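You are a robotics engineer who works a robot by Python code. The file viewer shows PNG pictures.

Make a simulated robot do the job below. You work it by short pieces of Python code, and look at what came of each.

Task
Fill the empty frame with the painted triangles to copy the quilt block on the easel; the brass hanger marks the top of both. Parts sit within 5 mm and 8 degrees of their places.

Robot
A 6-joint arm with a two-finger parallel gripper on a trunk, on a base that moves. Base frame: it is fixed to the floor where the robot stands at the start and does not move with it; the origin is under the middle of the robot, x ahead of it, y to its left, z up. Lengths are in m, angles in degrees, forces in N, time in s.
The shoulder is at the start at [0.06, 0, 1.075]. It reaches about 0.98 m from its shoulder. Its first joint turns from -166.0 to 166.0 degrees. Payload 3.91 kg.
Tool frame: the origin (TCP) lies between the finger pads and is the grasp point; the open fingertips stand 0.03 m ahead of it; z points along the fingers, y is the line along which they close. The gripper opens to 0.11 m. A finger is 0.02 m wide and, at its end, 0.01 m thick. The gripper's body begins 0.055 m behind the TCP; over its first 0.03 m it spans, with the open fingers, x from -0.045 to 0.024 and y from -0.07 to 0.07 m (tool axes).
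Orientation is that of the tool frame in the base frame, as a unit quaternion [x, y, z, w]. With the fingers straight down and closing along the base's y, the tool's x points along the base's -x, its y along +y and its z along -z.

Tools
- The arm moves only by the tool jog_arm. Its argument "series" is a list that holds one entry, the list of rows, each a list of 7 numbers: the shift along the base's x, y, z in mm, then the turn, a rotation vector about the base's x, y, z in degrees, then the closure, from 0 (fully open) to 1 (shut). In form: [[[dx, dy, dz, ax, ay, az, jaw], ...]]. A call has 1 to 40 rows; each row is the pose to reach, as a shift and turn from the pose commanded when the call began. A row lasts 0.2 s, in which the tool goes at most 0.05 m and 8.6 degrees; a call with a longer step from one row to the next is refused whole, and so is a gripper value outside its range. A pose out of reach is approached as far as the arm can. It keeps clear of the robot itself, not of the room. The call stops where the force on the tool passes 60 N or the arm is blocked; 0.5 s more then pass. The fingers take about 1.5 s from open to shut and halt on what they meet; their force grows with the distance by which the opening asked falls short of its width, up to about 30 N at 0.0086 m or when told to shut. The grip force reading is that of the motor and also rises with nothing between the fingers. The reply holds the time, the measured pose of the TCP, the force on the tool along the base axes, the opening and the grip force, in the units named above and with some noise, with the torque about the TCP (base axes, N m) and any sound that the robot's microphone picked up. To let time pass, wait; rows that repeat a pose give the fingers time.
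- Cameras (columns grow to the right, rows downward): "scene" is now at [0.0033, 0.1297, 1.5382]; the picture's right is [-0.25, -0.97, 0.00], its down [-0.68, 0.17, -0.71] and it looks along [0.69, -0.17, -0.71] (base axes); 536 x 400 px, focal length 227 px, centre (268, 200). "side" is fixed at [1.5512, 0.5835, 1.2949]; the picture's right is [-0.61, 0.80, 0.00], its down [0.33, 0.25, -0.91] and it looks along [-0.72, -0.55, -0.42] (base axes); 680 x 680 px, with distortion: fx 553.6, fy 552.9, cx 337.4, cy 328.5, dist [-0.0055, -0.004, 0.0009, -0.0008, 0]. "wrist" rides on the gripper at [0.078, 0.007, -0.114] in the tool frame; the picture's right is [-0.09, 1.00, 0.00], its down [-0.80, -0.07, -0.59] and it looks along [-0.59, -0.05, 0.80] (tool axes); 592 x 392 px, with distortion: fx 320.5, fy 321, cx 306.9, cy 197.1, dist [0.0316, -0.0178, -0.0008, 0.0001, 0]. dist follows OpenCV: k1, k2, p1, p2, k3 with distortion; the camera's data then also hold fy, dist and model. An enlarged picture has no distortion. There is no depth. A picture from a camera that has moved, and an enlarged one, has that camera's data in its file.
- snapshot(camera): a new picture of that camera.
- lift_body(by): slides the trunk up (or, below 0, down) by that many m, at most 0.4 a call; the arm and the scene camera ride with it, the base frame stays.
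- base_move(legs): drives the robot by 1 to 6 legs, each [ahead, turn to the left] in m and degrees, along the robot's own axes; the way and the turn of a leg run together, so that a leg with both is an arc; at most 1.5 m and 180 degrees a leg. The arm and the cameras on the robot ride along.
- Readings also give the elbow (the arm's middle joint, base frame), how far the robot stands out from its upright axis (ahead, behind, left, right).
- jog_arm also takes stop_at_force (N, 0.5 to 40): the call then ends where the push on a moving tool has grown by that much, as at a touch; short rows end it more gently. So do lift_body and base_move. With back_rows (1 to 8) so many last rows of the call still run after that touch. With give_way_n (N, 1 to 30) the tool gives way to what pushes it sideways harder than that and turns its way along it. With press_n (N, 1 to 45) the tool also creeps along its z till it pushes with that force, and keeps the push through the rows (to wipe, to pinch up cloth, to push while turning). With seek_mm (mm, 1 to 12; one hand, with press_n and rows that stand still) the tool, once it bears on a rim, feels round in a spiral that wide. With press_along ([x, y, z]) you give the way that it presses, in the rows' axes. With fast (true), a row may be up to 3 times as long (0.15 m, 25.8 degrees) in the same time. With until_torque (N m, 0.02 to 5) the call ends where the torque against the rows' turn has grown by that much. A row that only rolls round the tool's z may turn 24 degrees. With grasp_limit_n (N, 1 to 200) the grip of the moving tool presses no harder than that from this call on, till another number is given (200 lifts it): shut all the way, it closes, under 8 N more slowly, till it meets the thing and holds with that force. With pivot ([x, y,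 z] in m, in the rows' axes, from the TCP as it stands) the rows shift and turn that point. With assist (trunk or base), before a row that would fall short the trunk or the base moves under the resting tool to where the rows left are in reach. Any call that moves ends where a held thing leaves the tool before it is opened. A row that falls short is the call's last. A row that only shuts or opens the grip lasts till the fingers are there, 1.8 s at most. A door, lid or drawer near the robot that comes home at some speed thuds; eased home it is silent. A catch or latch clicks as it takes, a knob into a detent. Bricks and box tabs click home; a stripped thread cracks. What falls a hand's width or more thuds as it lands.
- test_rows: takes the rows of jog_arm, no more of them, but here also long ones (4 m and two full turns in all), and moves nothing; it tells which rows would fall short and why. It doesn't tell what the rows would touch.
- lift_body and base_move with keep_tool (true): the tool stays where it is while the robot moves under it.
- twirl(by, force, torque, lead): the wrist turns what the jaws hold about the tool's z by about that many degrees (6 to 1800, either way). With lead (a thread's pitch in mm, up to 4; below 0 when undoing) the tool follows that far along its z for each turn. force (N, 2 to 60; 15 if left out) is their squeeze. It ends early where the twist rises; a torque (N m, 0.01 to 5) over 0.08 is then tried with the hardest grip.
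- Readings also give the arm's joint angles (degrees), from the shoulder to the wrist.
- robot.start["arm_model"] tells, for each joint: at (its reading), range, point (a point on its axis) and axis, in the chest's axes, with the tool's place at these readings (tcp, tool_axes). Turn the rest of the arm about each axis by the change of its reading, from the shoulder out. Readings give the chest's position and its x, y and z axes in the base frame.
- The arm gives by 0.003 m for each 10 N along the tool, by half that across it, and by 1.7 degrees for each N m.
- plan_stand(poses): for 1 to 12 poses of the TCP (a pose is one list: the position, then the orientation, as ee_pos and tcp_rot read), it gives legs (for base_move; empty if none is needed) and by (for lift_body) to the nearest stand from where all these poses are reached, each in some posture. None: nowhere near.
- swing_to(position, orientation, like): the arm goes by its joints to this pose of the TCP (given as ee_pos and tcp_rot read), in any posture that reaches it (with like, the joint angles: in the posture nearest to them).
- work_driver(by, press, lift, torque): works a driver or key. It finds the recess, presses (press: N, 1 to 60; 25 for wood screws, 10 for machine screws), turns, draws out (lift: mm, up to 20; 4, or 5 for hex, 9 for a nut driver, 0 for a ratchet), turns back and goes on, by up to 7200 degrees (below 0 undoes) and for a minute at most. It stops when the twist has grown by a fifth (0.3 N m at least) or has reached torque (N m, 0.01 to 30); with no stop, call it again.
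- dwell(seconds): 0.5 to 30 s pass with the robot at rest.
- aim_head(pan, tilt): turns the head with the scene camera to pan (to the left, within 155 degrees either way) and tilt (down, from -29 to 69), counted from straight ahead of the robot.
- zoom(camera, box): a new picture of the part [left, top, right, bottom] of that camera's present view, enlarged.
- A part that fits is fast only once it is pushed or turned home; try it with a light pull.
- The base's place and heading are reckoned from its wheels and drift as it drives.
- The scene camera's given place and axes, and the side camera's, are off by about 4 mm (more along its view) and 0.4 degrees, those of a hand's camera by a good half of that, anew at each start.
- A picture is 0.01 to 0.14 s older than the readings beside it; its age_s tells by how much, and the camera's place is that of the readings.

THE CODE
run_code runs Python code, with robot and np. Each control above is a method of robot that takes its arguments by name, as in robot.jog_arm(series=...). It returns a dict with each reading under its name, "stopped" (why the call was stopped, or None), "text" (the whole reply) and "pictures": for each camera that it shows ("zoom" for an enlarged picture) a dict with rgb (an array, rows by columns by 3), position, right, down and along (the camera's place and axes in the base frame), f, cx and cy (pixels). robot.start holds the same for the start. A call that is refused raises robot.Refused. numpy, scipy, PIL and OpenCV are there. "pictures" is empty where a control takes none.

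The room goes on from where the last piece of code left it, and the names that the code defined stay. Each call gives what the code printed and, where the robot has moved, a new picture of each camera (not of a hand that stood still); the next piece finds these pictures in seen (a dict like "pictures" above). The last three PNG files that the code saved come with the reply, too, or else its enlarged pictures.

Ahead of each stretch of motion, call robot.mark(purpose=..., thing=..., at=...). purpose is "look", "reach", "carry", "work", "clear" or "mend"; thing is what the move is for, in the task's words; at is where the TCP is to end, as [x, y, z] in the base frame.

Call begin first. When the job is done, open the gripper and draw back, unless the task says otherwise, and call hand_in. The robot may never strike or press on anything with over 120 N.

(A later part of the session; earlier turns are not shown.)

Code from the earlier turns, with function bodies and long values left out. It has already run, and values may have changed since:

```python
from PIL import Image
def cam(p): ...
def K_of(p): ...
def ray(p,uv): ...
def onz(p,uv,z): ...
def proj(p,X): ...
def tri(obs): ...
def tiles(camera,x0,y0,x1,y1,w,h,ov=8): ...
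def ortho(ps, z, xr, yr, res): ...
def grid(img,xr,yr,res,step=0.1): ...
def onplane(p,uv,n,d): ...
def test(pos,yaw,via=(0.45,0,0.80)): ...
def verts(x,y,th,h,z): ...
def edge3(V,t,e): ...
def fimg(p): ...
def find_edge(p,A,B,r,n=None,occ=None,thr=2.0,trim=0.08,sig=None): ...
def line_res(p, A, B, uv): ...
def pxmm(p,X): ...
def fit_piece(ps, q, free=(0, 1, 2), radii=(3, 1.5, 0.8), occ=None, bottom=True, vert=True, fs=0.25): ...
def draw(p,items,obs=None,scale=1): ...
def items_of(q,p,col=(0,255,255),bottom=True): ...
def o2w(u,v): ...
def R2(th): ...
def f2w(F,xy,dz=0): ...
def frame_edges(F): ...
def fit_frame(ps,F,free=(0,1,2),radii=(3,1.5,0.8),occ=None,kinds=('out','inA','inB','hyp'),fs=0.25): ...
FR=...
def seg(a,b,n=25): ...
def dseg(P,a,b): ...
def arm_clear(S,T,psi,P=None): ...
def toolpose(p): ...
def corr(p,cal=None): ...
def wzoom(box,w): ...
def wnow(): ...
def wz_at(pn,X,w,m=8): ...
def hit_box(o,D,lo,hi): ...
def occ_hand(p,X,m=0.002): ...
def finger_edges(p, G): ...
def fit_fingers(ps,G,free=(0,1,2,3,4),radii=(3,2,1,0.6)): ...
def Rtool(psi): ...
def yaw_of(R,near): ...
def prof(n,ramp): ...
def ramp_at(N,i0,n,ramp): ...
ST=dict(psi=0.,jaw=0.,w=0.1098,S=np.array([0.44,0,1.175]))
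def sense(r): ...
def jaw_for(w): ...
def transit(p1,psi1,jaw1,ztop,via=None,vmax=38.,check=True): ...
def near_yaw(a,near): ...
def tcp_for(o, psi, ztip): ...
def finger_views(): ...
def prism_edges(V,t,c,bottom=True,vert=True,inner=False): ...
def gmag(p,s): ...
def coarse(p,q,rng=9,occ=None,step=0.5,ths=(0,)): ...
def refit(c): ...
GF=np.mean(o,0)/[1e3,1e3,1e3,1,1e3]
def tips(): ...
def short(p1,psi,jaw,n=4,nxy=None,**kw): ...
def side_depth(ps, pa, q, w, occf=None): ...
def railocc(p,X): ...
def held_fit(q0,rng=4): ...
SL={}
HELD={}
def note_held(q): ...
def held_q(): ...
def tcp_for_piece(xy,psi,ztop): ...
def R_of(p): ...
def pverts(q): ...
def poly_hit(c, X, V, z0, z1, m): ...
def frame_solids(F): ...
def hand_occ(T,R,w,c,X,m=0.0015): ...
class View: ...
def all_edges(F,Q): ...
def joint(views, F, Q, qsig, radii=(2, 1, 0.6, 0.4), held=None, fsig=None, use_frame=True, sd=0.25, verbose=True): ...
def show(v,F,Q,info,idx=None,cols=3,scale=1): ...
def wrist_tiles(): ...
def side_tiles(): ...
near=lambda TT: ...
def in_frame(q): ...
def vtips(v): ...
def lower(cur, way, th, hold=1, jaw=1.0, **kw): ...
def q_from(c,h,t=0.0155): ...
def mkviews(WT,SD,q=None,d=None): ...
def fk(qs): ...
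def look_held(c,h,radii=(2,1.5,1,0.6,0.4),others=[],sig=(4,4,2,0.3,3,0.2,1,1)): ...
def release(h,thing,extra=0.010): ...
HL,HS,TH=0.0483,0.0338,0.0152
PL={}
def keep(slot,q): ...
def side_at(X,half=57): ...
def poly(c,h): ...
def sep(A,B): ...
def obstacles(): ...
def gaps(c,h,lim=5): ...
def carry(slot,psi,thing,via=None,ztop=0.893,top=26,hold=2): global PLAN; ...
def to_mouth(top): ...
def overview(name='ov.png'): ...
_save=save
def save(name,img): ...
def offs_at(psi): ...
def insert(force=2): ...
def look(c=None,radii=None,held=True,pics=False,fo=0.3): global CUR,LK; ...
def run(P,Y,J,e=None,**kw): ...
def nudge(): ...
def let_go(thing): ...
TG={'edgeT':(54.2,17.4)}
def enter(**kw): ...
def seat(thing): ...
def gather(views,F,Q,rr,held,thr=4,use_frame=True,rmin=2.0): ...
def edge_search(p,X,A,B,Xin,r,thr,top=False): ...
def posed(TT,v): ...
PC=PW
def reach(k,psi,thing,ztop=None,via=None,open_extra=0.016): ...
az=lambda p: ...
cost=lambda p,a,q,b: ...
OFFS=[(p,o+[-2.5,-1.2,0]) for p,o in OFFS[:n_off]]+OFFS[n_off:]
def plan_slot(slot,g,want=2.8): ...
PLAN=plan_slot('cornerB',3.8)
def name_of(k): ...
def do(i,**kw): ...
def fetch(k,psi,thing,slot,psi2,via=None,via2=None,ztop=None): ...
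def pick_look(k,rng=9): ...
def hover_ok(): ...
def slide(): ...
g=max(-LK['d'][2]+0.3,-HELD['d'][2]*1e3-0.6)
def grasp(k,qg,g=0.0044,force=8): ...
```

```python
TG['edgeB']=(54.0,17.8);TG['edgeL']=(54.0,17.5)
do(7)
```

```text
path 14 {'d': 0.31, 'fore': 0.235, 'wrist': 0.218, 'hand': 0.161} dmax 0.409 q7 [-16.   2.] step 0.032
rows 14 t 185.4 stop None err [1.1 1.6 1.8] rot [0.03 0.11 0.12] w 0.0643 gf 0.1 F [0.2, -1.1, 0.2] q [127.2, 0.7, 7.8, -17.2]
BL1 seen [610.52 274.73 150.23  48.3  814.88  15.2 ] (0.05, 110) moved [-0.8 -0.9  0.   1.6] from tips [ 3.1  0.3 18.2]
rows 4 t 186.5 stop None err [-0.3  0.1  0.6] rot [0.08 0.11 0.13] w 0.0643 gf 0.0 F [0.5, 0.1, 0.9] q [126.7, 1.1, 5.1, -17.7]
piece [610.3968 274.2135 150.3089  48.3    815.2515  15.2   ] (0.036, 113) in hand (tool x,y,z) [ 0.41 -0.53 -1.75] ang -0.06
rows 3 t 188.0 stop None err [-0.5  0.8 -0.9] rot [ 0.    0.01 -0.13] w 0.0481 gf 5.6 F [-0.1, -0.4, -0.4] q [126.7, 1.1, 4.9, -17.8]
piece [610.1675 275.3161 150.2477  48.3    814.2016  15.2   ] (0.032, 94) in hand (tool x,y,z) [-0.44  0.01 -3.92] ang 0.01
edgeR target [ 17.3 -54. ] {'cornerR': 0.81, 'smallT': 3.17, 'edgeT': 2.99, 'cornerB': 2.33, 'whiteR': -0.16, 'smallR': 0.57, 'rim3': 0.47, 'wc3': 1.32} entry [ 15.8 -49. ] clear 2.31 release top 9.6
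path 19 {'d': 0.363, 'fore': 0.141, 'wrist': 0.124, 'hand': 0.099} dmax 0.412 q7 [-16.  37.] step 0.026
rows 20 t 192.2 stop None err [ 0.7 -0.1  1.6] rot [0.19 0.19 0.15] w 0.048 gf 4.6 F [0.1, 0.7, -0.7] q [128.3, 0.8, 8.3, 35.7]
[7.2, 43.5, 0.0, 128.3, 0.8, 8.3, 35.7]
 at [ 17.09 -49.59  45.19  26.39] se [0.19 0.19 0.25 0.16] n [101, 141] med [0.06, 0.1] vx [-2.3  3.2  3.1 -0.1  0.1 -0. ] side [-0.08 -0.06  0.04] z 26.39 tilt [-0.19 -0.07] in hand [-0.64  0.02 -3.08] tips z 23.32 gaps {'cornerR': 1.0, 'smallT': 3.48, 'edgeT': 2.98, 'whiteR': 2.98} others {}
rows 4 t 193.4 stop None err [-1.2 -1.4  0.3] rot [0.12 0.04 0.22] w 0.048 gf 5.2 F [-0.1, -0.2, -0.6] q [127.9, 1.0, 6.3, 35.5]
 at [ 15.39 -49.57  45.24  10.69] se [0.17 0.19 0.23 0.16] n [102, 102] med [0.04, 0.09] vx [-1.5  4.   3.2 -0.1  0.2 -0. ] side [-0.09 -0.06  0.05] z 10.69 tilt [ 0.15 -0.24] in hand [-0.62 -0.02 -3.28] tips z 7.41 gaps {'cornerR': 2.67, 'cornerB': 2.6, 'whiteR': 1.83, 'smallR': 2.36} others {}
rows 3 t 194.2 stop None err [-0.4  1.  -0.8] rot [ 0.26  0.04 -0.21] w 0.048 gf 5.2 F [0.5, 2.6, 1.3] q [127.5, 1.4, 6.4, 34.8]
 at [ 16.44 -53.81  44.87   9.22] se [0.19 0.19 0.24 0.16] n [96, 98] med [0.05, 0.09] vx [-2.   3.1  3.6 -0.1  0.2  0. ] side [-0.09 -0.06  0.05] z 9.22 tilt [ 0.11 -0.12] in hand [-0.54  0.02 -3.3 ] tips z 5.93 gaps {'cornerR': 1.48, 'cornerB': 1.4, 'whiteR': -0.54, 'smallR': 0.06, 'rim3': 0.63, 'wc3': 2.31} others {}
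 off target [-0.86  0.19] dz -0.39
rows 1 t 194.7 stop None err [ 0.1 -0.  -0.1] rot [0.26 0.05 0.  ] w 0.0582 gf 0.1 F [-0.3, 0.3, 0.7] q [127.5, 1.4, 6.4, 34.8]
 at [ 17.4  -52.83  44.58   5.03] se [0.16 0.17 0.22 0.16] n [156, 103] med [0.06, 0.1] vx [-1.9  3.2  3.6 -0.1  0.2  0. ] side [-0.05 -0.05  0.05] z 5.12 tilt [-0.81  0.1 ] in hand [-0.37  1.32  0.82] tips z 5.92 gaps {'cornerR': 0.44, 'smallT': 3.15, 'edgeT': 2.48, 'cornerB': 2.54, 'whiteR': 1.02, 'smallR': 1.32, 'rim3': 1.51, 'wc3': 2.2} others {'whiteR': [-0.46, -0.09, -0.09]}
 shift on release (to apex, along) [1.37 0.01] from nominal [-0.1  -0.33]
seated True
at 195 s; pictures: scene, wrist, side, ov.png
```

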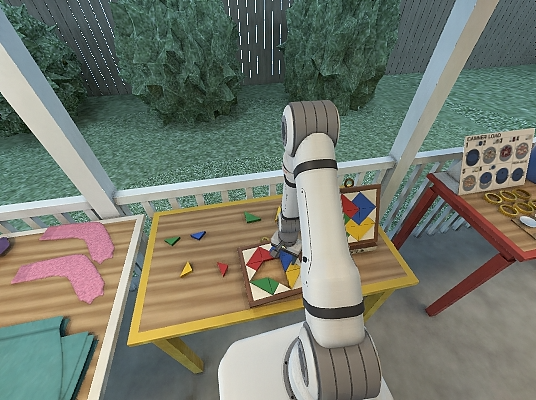

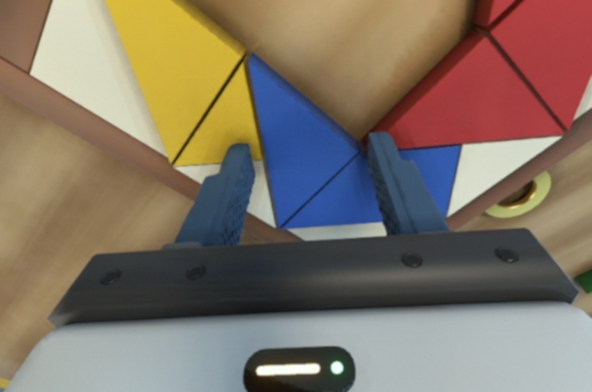

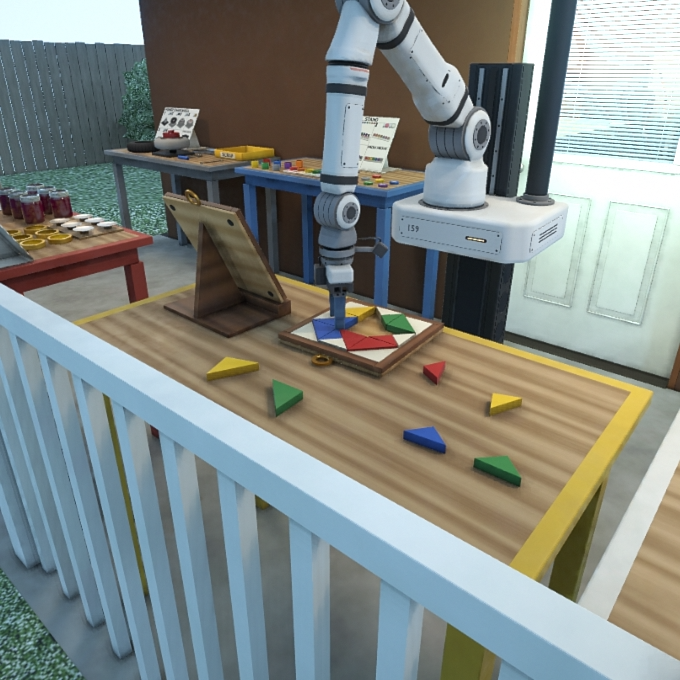

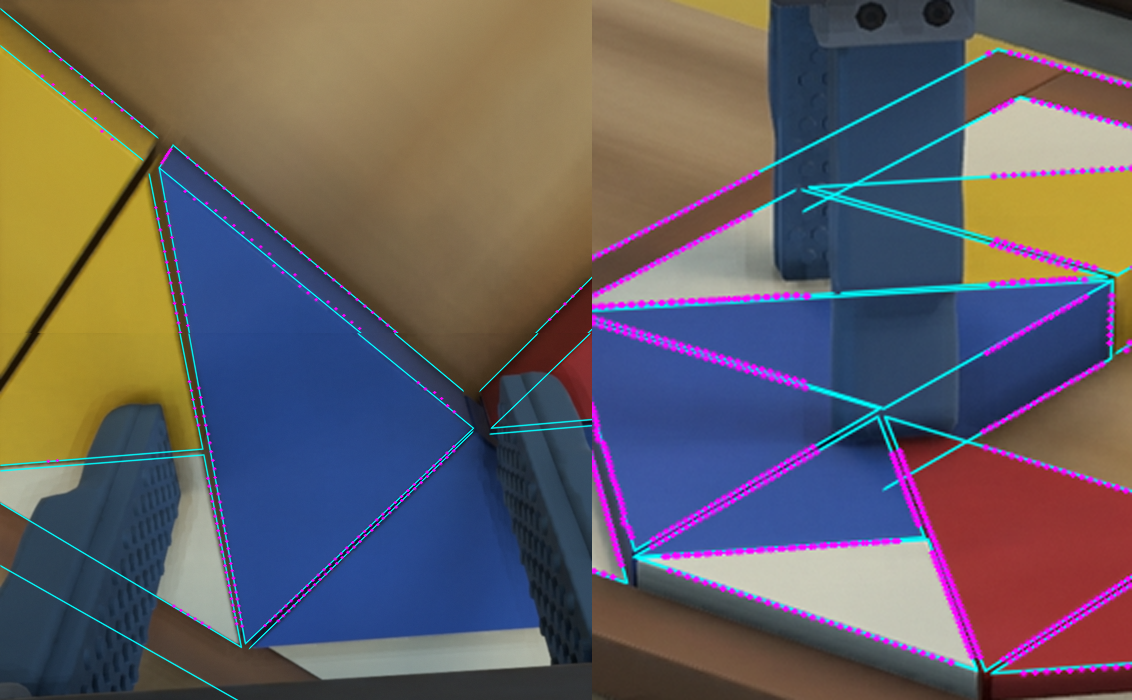

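```python
grasp.__defaults__=(0.0044,13)
do(8,via=(0.85,-0.03),via2=(0.85,-0.01))
```

```text
path 13 {'d': 0.402, 'fore': 0.098, 'wrist': 0.087, 'hand': 0.069} dmax 0.655 q7 [17. 36.] step 0.037
rows 13 t 197.8 stop None err [ 2.9  0.4 -1.6] rot [-0.01 -0.16 -0.25] w 0.0638 gf 0.1 F [0.4, -0.9, 0.1] q [75.2, 0.0, 41.1, 17.6]
YL1 seen [ 965.59 -111.85 -117.56   48.3   813.26   15.2 ] (0.031, 109) moved [ 0.6  0.8 -0.1 -0. ] from tips [ 2.3 -0.8 16.4]
rows 4 t 199.1 stop None err [-0.4 -1.7  1.8] rot [ 0.04 -0.22 -0.06] w 0.0638 gf 0.0 F [0.0, -0.1, 0.5] q [75.0, 0.0, 39.7, 17.6]
piece [ 965.0873 -113.3472 -117.4943   48.3     813.5684   15.2   ] (0.038, 113) in hand (tool x,y,z) [ 0.28  0.04 -0.55] ang 0.12
rows 3 t 200.5 stop None err [-1.3  1.5 -0.1] rot [-0.07 -0.01  0.47] w 0.0475 gf 11.1 F [-0.9, 0.5, 1.1] q [74.8, 0.0, 39.5, 17.3]
piece [ 964.2719 -112.0423 -117.2702   48.3     813.4429   15.2   ] (0.03, 86) in hand (tool x,y,z) [-0.62  0.19 -4.09] ang -0.12
edgeB target [-54.  -17.8] {'cornerB': 1.18, 'cornerL': 2.05, 'smallR': 2.53, 'whiteB': 0.39, 'smallB': -0.38, 'edgeR': 3.22, 'rim2': 0.47, 'wc2': 0.91} entry [-49.  -16.2] clear 2.02 release top 9.8
path 15 {'d': 0.337, 'fore': 0.092, 'wrist': 0.091, 'hand': 0.081} dmax 0.656 q7 [-49.  17.] step 0.037
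rows 16 t 203.8 stop None err [-0.1 -1.  -0.7] rot [ 0.    0.01 -0.26] w 0.0475 gf 11.7 F [-0.3, 0.4, 0.4] q [139.5, -1.0, -1.4, -48.2]
[3.2, 41.9, 0.0, 139.5, -1.0, -1.4, -48.2]
 at [-49.56 -17.62 -45.2   26.3 ] se [0.15 0.16 0.16 0.13] n [99, 130] med [0.1, 0.09] vx [-1.  -0.2  3.7 -0.1 -0.2 -0. ] side [-0.04 -0.02  0.04] z 26.3 tilt [-0.35  0.11] in hand [ 0.51 -0.03 -4.84] tips z 21.47 gaps {'cornerB': 1.41, 'smallR': 2.53, 'whiteB': 3.21, 'smallB': 2.83, 'edgeR': 0.61} others {}
rows 5 t 205.1 stop None err [-2.1  1.1  0.1] rot [-0.07  0.03 -0.2 ] w 0.0475 gf 11.8 F [0.4, -0.6, -0.9] q [138.8, 0.2, -3.5, -49.1]
 at [-50.01 -15.73 -45.21  10.45] se [0.15 0.16 0.17 0.13] n [99, 119] med [0.08, 0.09] vx [ 0.1 -0.8  3.7 -0.2 -0.2 -0. ] side [-0.05 -0.03  0.04] z 10.45 tilt [-0.15 -0.04] in hand [ 0.55 -0.04 -4.83] tips z 5.63 gaps {'cornerB': 3.34, 'cornerL': 2.5, 'whiteB': 1.56, 'smallB': 1.18, 'edgeR': 2.42} others {}
rows 3 t 206.2 stop None err [0.7 0.4 1.2] rot [-0.06  0.03  0.34] w 0.0475 gf 10.9 F [0.1, 1.1, 1.6] q [139.2, -0.2, -4.0, -49.7]
 at [-52.76 -18.15 -44.73  10.5 ] se [0.19 0.26 0.21 0.14] n [59, 119] med [0.07, 0.08] vx [ 0.5 -1.7  3.4 -0.2 -0.1 -0.1] side [-0.04  0.01  0.02] z 10.5 tilt [-0.13  0.21] in hand [ 0.34  0.   -4.74] tips z 5.77 gaps {'cornerB': 1.13, 'cornerL': 2.34, 'smallR': 2.31, 'whiteB': 1.6, 'smallB': 0.77, 'edgeR': 1.68, 'rim2': 1.79, 'wc2': 1.43} others {'smallB': [-0.56, -0.41, 0.16]}
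 off target [ 1.24 -0.35] dz 0.72
rows 1 t 206.9 stop None err [ 0.  0. -0.] rot [-0.09  0.03 -0.03] w 0.0586 gf 0.0 F [0.2, -0.7, 1.2] q [139.2, 0.2, -3.9, -50.0]
 at [-51.96 -18.34 -45.47   4.97] se [0.14 0.14 0.16 0.11] n [116, 155] med [0.08, 0.08] vx [ 0.4 -1.7  3.4 -0.1 -0.2 -0.1] side [-0.04 -0.02  0.04] z 4.93 tilt [ 0.01 -0.09] in hand [-0.13 -0.7   0.8 ] tips z 5.77 gaps {'cornerB': 1.09, 'cornerL': 3.24, 'smallR': 1.86, 'whiteB': 1.83, 'smallB': 2.66, 'edgeR': 1.17, 'rim2': 2.37, 'wc2': 2.17} others {'cornerB': [0.22, -0.29, -0.04], 'smallB': [-0.32, 0.46, 0.04]}
 shift on release (to apex, along) [0.7  0.43] from nominal [ 0.54 -0.84]
seated True
at 207 s; pictures: scene, wrist, side, ov.png
```

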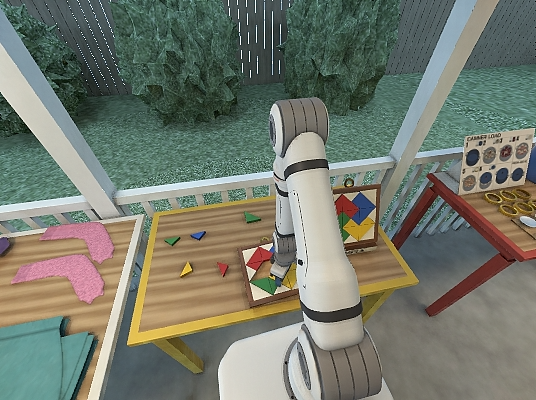

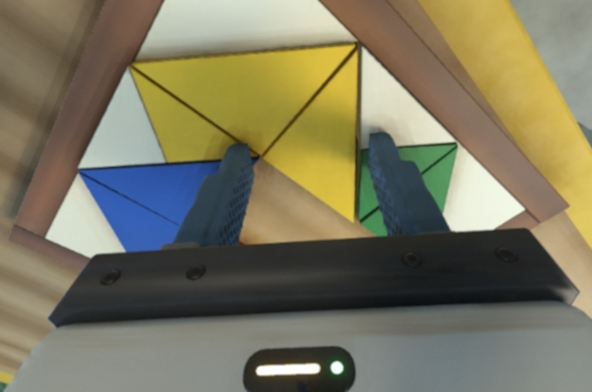

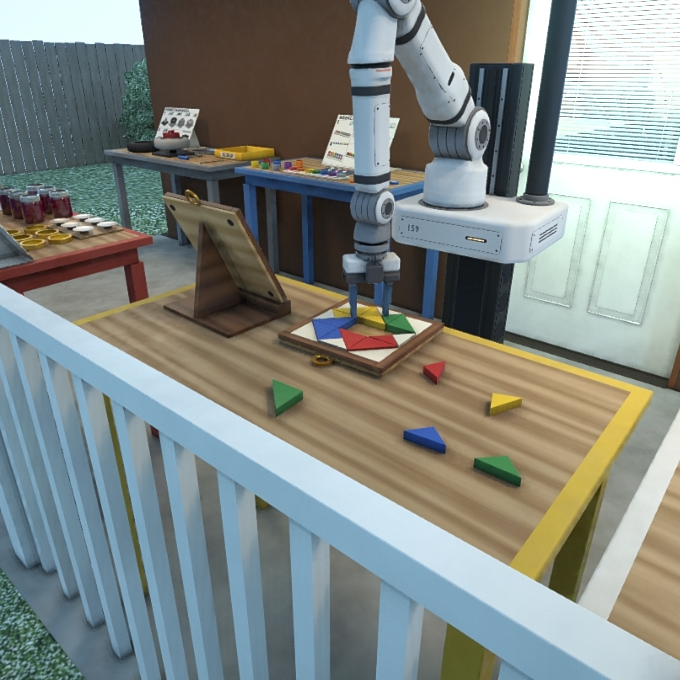

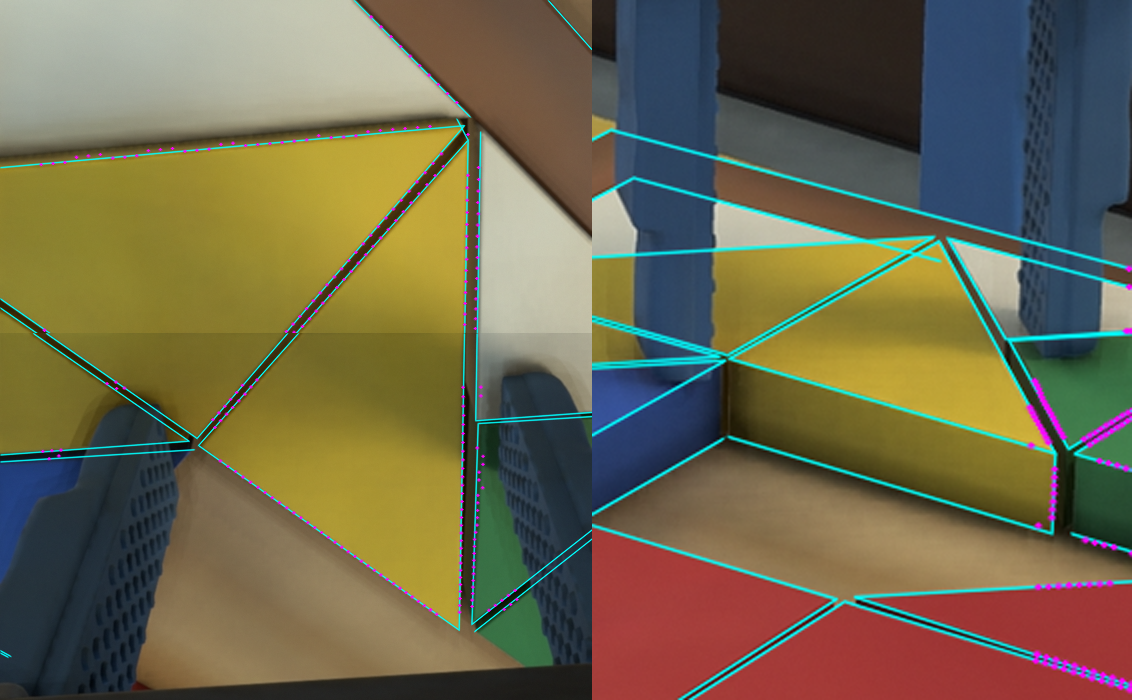

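```python
do(9)
```

```text
path 15 {'d': 0.33, 'fore': 0.175, 'wrist': 0.158, 'hand': 0.123} dmax 0.658 q7 [-50. -43.] step 0.037
rows 15 t 210.8 stop None err [ 1.2 -0.4 -0.7] rot [ 0.12 -0.19  0.12] w 0.0642 gf 0.1 F [-0.1, 0.1, 0.4] q [74.6, 0.1, 41.3, -42.8]
GL1 seen [973.14  45.53 136.47  48.3  816.34  15.2 ] (0.027, 109) moved [-1.8 -1.  -0.   3.1] from tips [ 2.6  1.8 14.3]
rows 4 t 212.1 stop None err [ 1.3 -0.6 -0.3] rot [ 0.08 -0.12 -0.31] w 0.0655 gf 0.2 F [0.1, 0.4, 0.0] q [74.2, 0.1, 40.2, -42.5]
piece [972.914   46.1794 136.4534  48.3    815.0004  15.2   ] (0.041, 112) in hand (tool x,y,z) [ 0.27  1.98 -0.91] ang 0.29
rows 3 t 214.0 stop None err [-1.9 -0.7  0. ] rot [ 0.01 -0.02  0.03] w 0.0477 gf 10.7 F [0.6, -0.2, 0.6] q [74.5, 0.0, 39.9, -42.4]
piece [970.8499  45.4449 136.3793  48.3    815.1601  15.2   ] (0.045, 93) in hand (tool x,y,z) [ 0.07  0.06 -4.25] ang 0.19
edgeL target [-17.5  54. ] {'cornerT': 2.88, 'edgeT': 2.86, 'cornerL': 1.38, 'whiteL': 0.55, 'smallL': -0.0, 'smallB': 3.32, 'rim1': 0.47, 'wc1': 1.13} entry [-17.3  51.5] clear 1.59 release top 9.9
path 17 {'d': 0.368, 'fore': 0.209, 'wrist': 0.192, 'hand': 0.142} dmax 0.656 q7 [-128.  -42.] step 0.026
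rows 18 t 217.7 stop None err [ 1.3  0.3 -1.2] rot [0.12 0.35 0.06] w 0.0477 gf 10.7 F [0.1, 0.1, -0.3] q [133.6, 2.5, 4.0, -130.3]
[-8.2, 42.7, 0.0, 133.6, 2.5, 4.0, -130.3]
 at [ -15.76   52.48 -134.66   25.04] se [0.2  0.15 0.23 0.18] n [97, 136] med [0.08, 0.08] vx [ 3.4  1.3  4.5  0.  -0.2  0.1] side [-0.09 -0.04  0.04] z 25.04 tilt [-0.14  0.41] in hand [-0.1  -0.11 -3.37] tips z 21.68 gaps {'cornerT': 1.19, 'edgeT': 1.33, 'cornerL': 2.92, 'whiteL': 0.41, 'smallL': -0.5, 'edgeB': 2.53, 'rim1': 2.09, 'wc1': 3.29} others {}
rows 5 t 219.1 stop None err [-1.   0.7  0.8] rot [-0.03  0.19  0.03] w 0.0477 gf 11.0 F [-0.3, 0.0, -0.5] q [133.5, 3.1, 1.5, -130.5]
 at [ -18.36   52.47 -135.07   10.39] se [0.2  0.15 0.21 0.18] n [101, 71] med [0.06, 0.09] vx [ 3.3  1.6  3.6  0.1 -0.2  0.1] side [-0.07 -0.03  0.04] z 10.39 tilt [-0.26  0.13] in hand [-0.12 -0.13 -3.47] tips z 6.92 gaps {'cornerL': 0.63, 'whiteL': 2.25, 'smallL': 1.66, 'smallB': 1.97, 'edgeB': 2.67, 'rim1': 1.98, 'wc1': 1.63} others {}
rows 2 t 219.8 stop None err [-0.9  0.1  0.4] rot [ 0.1   0.2  -0.02] w 0.0477 gf 10.9 F [-0.2, 0.1, -0.6] q [133.4, 3.2, 1.6, -130.5]
 at [ -17.82   53.51 -135.13   10.21] se [0.23 0.17 0.26 0.2 ] n [92, 70] med [0.07, 0.08] vx [ 3.8  0.9  3.4  0.  -0.2  0.1] side [-0.09 -0.05  0.05] z 10.21 tilt [-0.23  0.24] in hand [-0.07 -0.21 -3.56] tips z 6.65 gaps {'cornerT': 3.43, 'edgeT': 3.1, 'cornerL': 1.21, 'whiteL': 1.27, 'smallL': 0.34, 'smallB': 2.85, 'rim1': 0.92, 'wc1': 1.31} others {}
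 off target [-0.32 -0.49] dz 0.27
rows 1 t 220.6 stop None err [ 0.2  0.  -0.3] rot [0.1  0.21 0.01] w 0.0582 gf 0.1 F [-0.8, 0.2, -0.2] q [133.4, 3.3, 1.6, -130.6]
 at [ -18.49   52.98 -134.95    5.01] se [0.19 0.14 0.2  0.16] n [155, 77] med [0.09, 0.08] vx [ 3.9  1.   3.4  0.1 -0.1  0. ] side [-0.08 -0.03  0.04] z 4.95 tilt [-0.12 -0.22] in hand [-0.3   0.92  1.43] tips z 6.39 gaps {'cornerL': 0.63, 'whiteL': 1.93, 'smallL': 1.3, 'smallB': 2.19, 'edgeB': 3.13, 'rim1': 1.5, 'wc1': 1.13} others {}
 shift on release (to apex, along) [ 0.85 -0.11] from nominal [-0.99  0.48]
seated True
at 221 s; pictures: scene, wrist, side, ov.png
```

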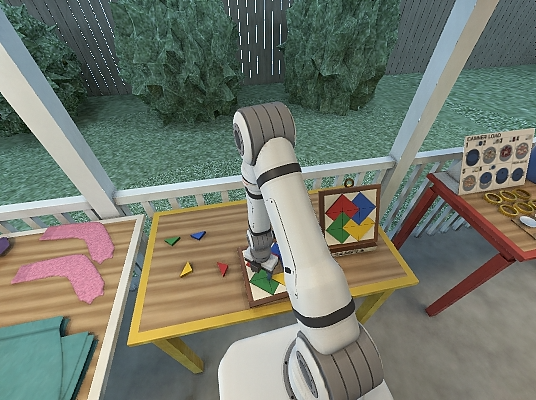

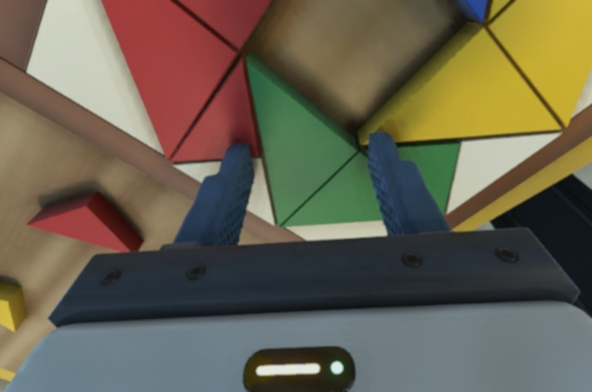

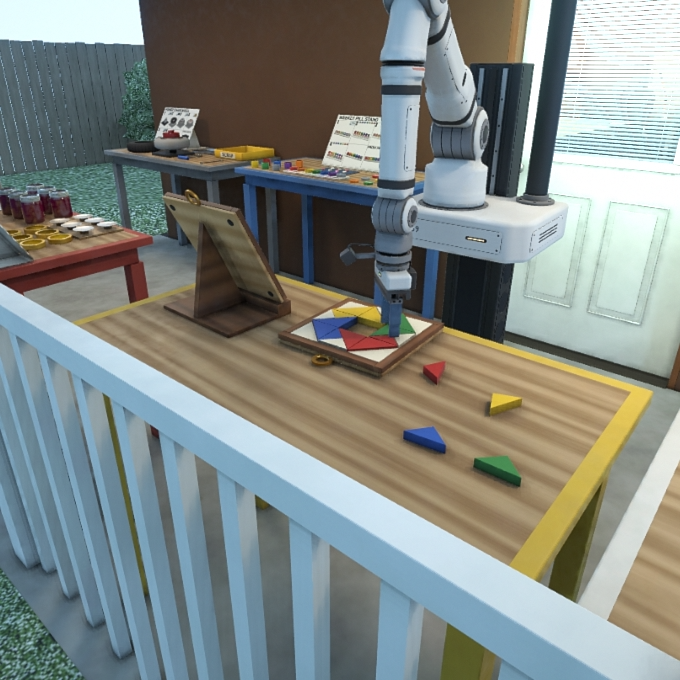

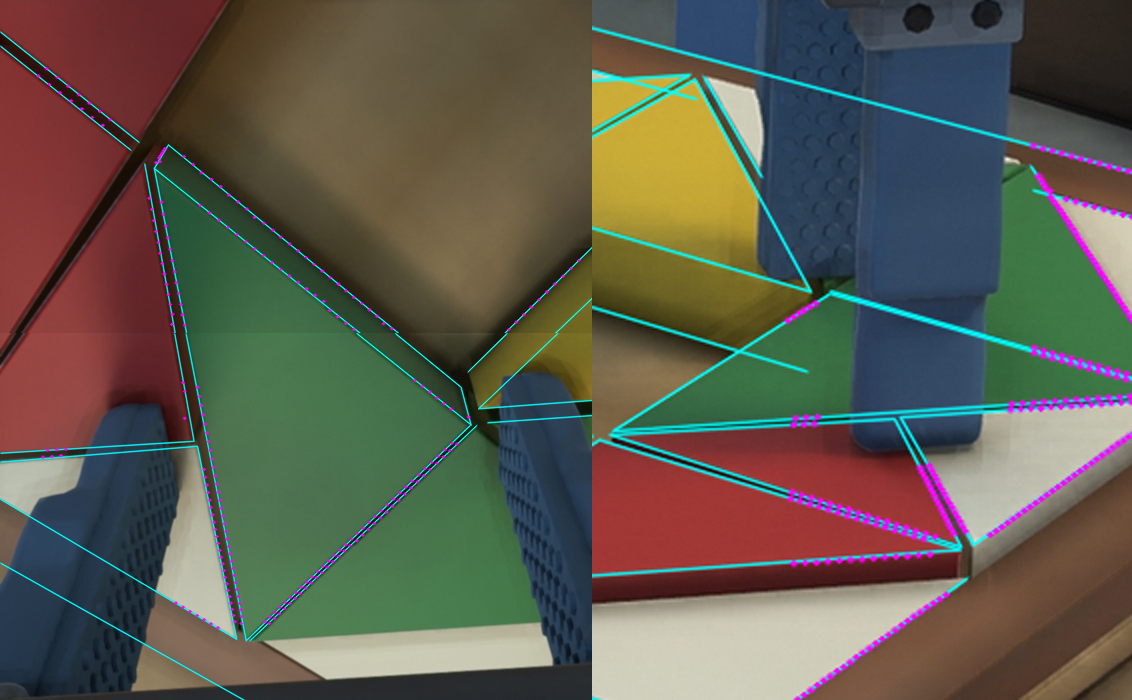

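```python
def fetch2(k,a,slot,b):
    reach(k,a,name_of(k));qg,ok=pick_look(k)
    if not ok:print('LOOK FAILED');_save('a.png',np.array(Image.open('/tmp/pick.jpg')));return False
    r,ok=grasp(k,qg)
    if not ok:print('GRIP ODD');_save('a.png',np.array(Image.open('/tmp/held.jpg')));return False
    carry(slot,b,name_of(k),ztop=0.890,hold=1);look();del PC[k];overview();return hover_ok()
def mouth(top=21.6):
    e=PLAN['ent'];c=CUR;z=c[3]
    lower(CUR,[(*(c[:2]+(e-c[:2])*0.6),z+(top-z)*0.3),(*e,z+(top-z)*0.8),(*e,top)],PLAN['th'],hold=1);look([*e,PLAN['th'],top]);overview()
TG['midB']=(19.7,-0.05)
if fetch2('YS1',-26,'midB',91):mouth()
```

```text
path 26 {'d': 0.365, 'fore': 0.243, 'wrist': 0.226, 'hand': 0.175} dmax 0.567 q7 [-127.   62.] step 0.02
rows 26 t 226.1 stop None err [ 2.7  0.2 -2.3] rot [0.   0.01 0.19] w 0.0503 gf 0.0 F [-0.4, 0.3, 0.1] q [96.5, 0.0, 28.6, 61.9]
YS1 seen [ 780.16  327.85 -116.09   33.8   811.22   15.2 ] (0.036, 102) moved [ 1.8 -1.  -0.1 -2. ] from tips [ 0.3 -1.4 17.7]
rows 4 t 227.2 stop None err [-1.2 -0.9  1.3] rot [ 0.03  0.15 -0.11] w 0.0503 gf 0.0 F [-0.4, -0.2, 0.0] q [96.1, 0.0, 26.9, 62.3]
piece [ 779.2617  327.1924 -116.0452   33.8     811.8063   15.2   ] (0.036, 112) in hand (tool x,y,z) [-0.22  0.38 -1.32] ang 0.15
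rows 3 t 228.7 stop None err [-0.5 -0.3  0.7] rot [-0.08  0.06 -0.01] w 0.0333 gf 11.9 F [-0.4, 0.6, -0.5] q [95.7, 0.0, 26.9, 62.2]
piece [ 782.1036  328.0876 -116.1236   33.8     812.6688   15.2   ] (0.034, 76) in hand (tool x,y,z) [-2.39  2.54 -4.29] ang 0.09
midB target [-19.7    0.05] {'cornerB': 2.89, 'cornerL': 1.51, 'smallB': 0.94, 'edgeR': 3.26, 'edgeB': -2.33, 'edgeL': 2.19} entry [-15.4    0.15] clear 1.95 release top 10.0
path 21 {'d': 0.369, 'fore': 0.194, 'wrist': 0.177, 'hand': 0.119} dmax 0.57 q7 [-91.  62.] step 0.023
rows 22 t 233.4 stop None err [-2.1  0.9 -0. ] rot [ 0.09  0.06 -0.14] w 0.0333 gf 11.4 F [0.5, 0.2, -0.5] q [134.0, 0.7, 3.6, -91.9]
[0.3, 42.5, 0.0, 134.0, 0.7, 3.6, -91.9]
 at [-16.92   1.12   1.75  27.88] se [0.29 0.36 0.64 0.31] n [43, 34] med [0.08, 0.08] vx [ 2.1 -1.   4.  -0.1 -0.3 -0.1] side [-0.07  0.02  0.03] z 27.88 tilt [-0.64 -0.21] in hand [-2.73  2.79 -5.65] tips z 22.24 gaps {'cornerB': 3.47, 'cornerL': 1.64, 'smallB': 2.79, 'edgeR': 2.74, 'edgeB': -0.34, 'edgeL': 1.51} others {}
at 233 s; pictures: scene, wrist, side, ov.png
```

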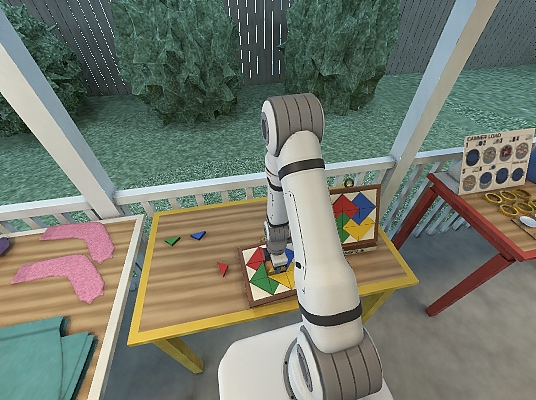

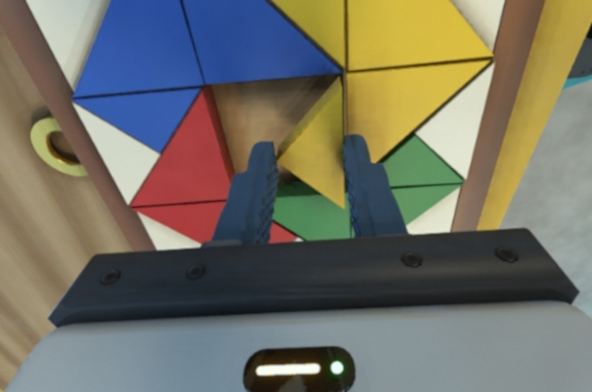

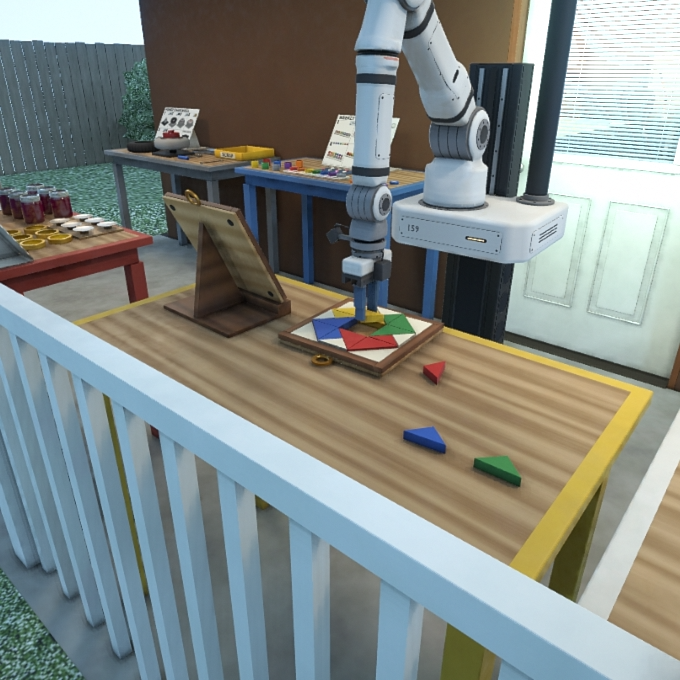

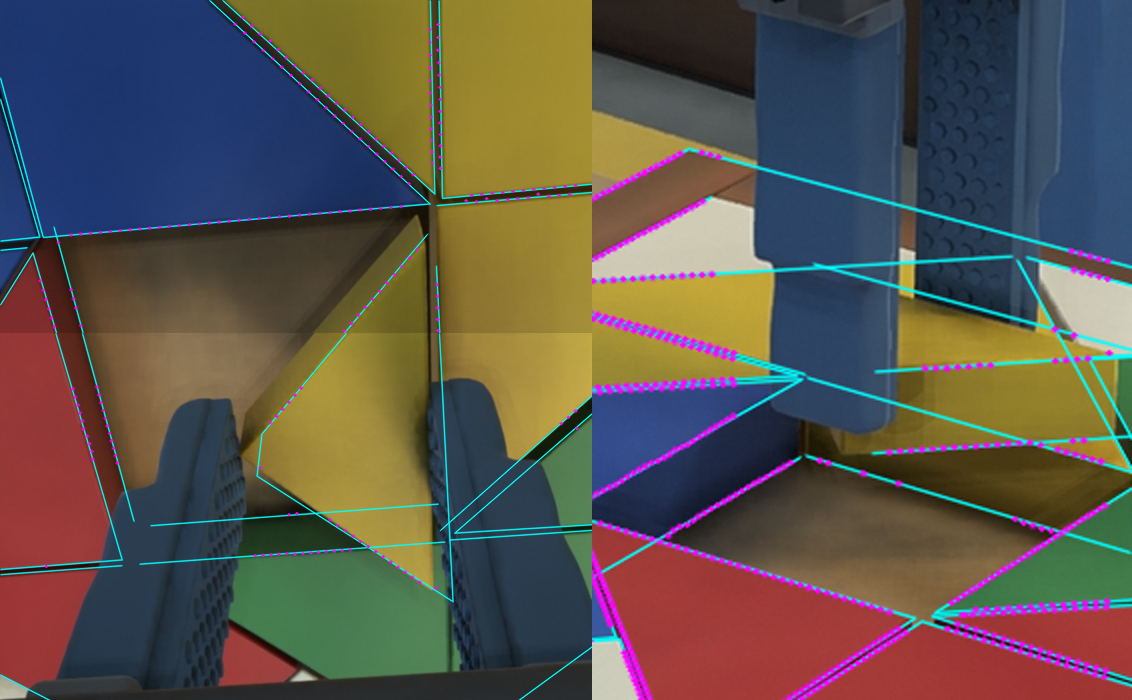

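```python
OFFS.pop();HELD['d']=np.array([-0.2,0,-4.3])*1e-3;HELD['a']=near_yaw(round(HELD['a']/90)*90,HELD['a'])
X=LK['T']+LK['vw'].Rt@(GF[:3]+[0,0,0.03]+HELD['d']);c=in_frame(np.r_[X[:2],0,0,X[2]]);c[2]=0
look(c,radii=(1.2,1.0));overview();print(hover_ok())
def held_fit(q0,rng=4):
    pn=ST['pn'];V=verts(*q0[:5]);pa=wz_at(pn,np.vstack([V,V-[0,0,TH]]),ST['w'],m=10)
    shut=ST['w']<q0[3]+0.002
    qc=coarse(pa,q0,rng=1.5 if shut else rng,occ=occ_hand)
    q,info,obs=fit_piece([pa],qc,free=(0,1,2,4),radii=(1.5,1,0.8,0.5),occ=occ_hand)
    d=Rtool(ST['psi']).T@(np.r_[q[:2],q[4]]-tips());print('piece',info,'in hand (tool x,y,z)',np.round(d*1e3,2),'ang',round((q[2]-ST['psi']-90+90)%180-90,2))
    assert not(shut and abs(d[1])>0.0008),'fit not centred'
    return q,pa,obs
```

```text
at [-13.99  -2.91  -0.4   27.71] se [0.2  0.2  0.35 0.3 ] n [69, 48] med [0.06, 0.08] vx [ 2.2 -1.1  4.1 -0.1 -0.3 -0.1] side [-0.06  0.02  0.03] z 27.71 tilt [ 0.04 -0.04] in hand [ 1.26 -0.11 -5.44] tips z 22.28 gaps {'smallR': 3.23, 'edgeR': -0.63} others {}
True
at 233 s; pictures: ov.png
```

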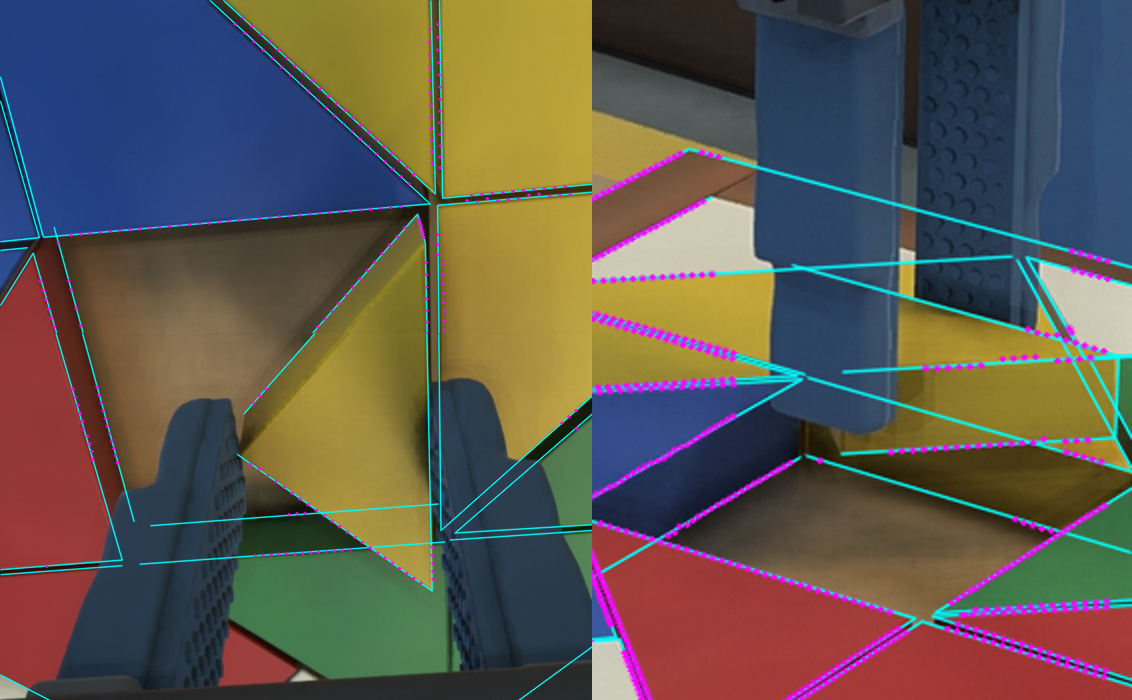

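```python
HELD['d']=LK['d']*1e-3;PLAN=plan_slot('midB',5.6);PLAN['ent'][0]=-14.6
mouth()
```

```text
midB target [-19.7    0.05] {'cornerB': 2.95, 'cornerL': 1.6, 'smallB': 1.05, 'edgeB': -2.0, 'edgeL': 2.25} entry [-15.6   -0.05] clear 2.1 release top 11.3
rows 4 t 234.5 stop None err [-0.  -0.6  0.5] rot [0.03 0.19 0.07] w 0.0333 gf 10.6 F [0.0, 0.1, 0.0] q [133.8, 0.8, 2.9, -92.1]
 at [-14.01  -0.56   0.13  22.11] se [0.2  0.19 0.36 0.29] n [69, 51] med [0.06, 0.08] vx [ 2.9 -1.   4.2 -0.  -0.4 -0. ] side [-0.07  0.02  0.03] z 22.11 tilt [-0.03  0.14] in hand [ 1.2  -0.13 -5.34] tips z 16.78 gaps {'edgeR': 1.58, 'edgeL': 2.69} others {}
at 235 s; pictures: scene, wrist, side, ov.png
```

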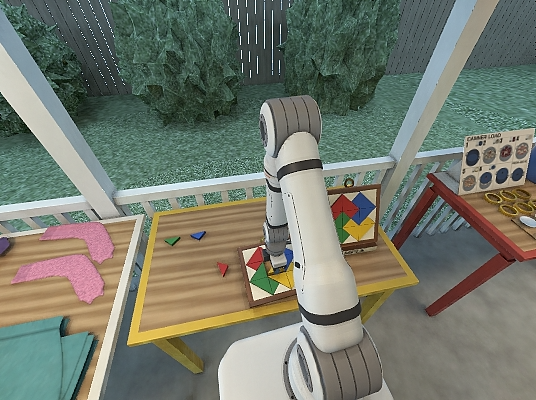

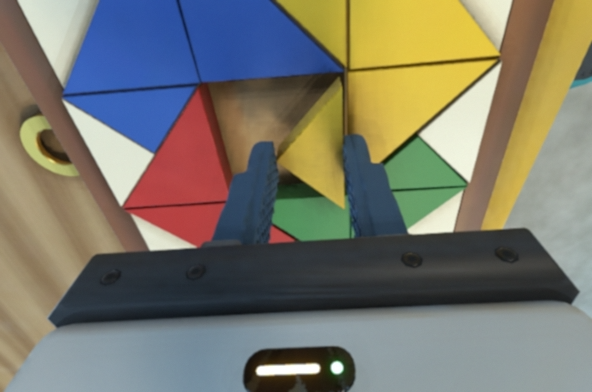

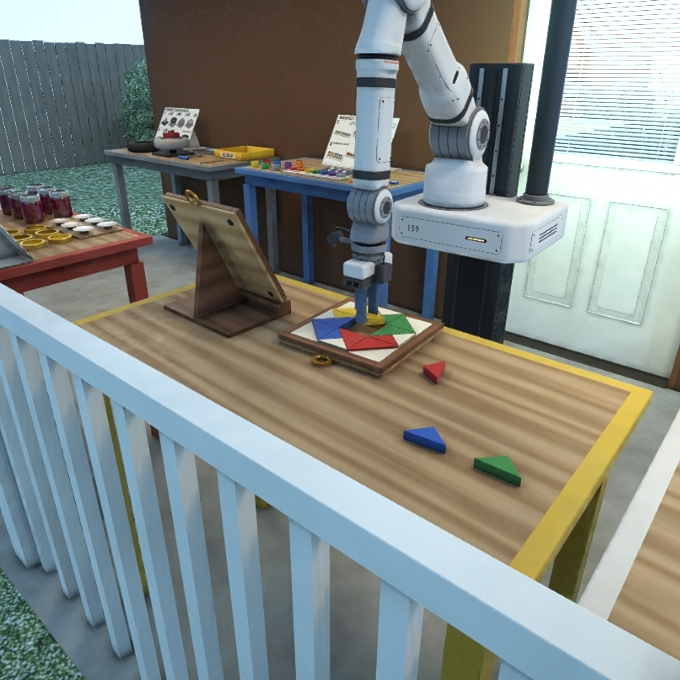

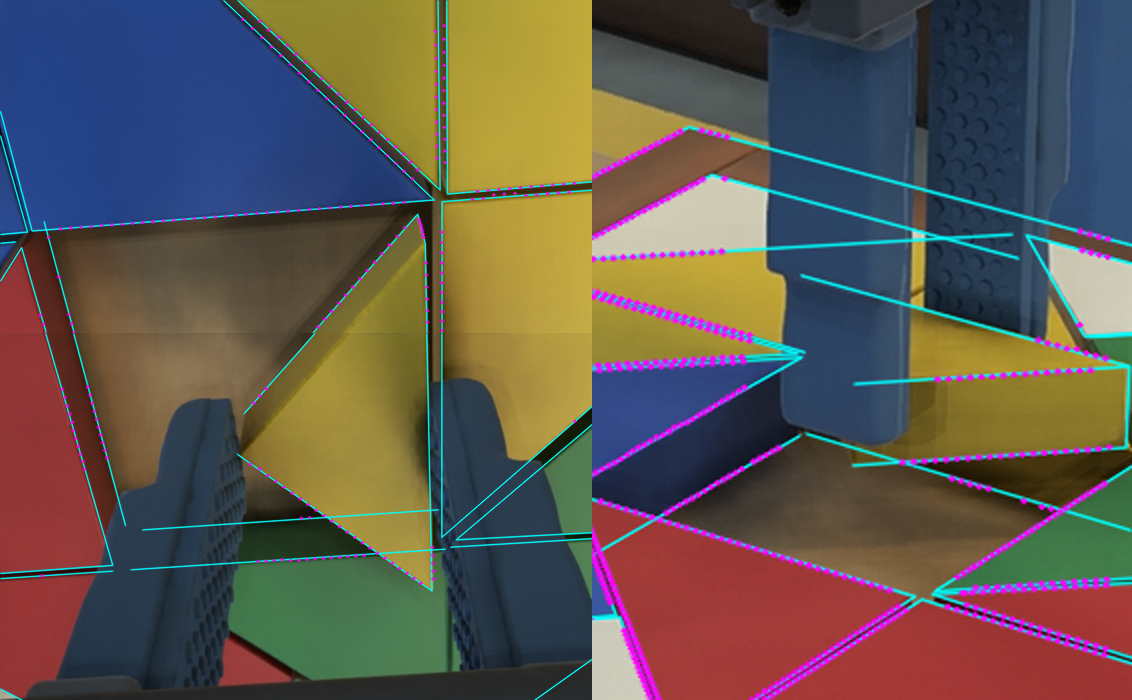

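```python
def enter_slide(push=None):
    e,t,zr=PLAN['ent'],PLAN['tgt'],PLAN['zr'];z=CUR[3]
    way=[(*e,z-1.2),(*e,z-4.5),(*(e+(t-e)*0.15),zr+3),(*(e+(t-e)*0.5),zr+0.8),(*(e+(t-e)*0.85),zr),(*t,zr)]
    lower(CUR,way,PLAN['th'],hold=0)
    if push:
        u=R2(PLAN['th']+FR[2])@[-1,0];PL[push][:2]+=u*1e-3*max(0,-gaps([*t,PLAN['th']],PLAN['h']).get(push,0)-0.3)
    look([*t,PLAN['th'],zr],fo=0.8);overview();print(' off target',np.round(CUR[:2]-t,2),'dz',round(CUR[3]-zr,2))
enter_slide('edgeB')
```

```text
rows 6 t 235.8 stop None err [2.5 0.2 0.1] rot [-0.01  0.1   0.18] w 0.0333 gf 10.8 F [0.8, 0.0, 1.2] q [134.0, 1.4, 0.9, -92.5]
 at [-18.76   0.62   0.23  11.23] se [0.22 0.22 0.41 0.31] n [59, 33] med [0.05, 0.08] vx [ 1.2 -0.5  3.9 -0.  -0.2 -0. ] side [-0.07  0.    0.03] z 11.23 tilt [-0.13 -0.09] in hand [ 1.18 -0.16 -5.41] tips z 5.82 gaps {'cornerL': 1.1, 'smallR': 3.37, 'smallB': 1.97, 'edgeR': 3.13, 'edgeB': 0.8, 'edgeL': 1.6} others {}
 off target [0.94 0.57] dz -0.07
at 236 s; pictures: scene, wrist, side, ov.png
```

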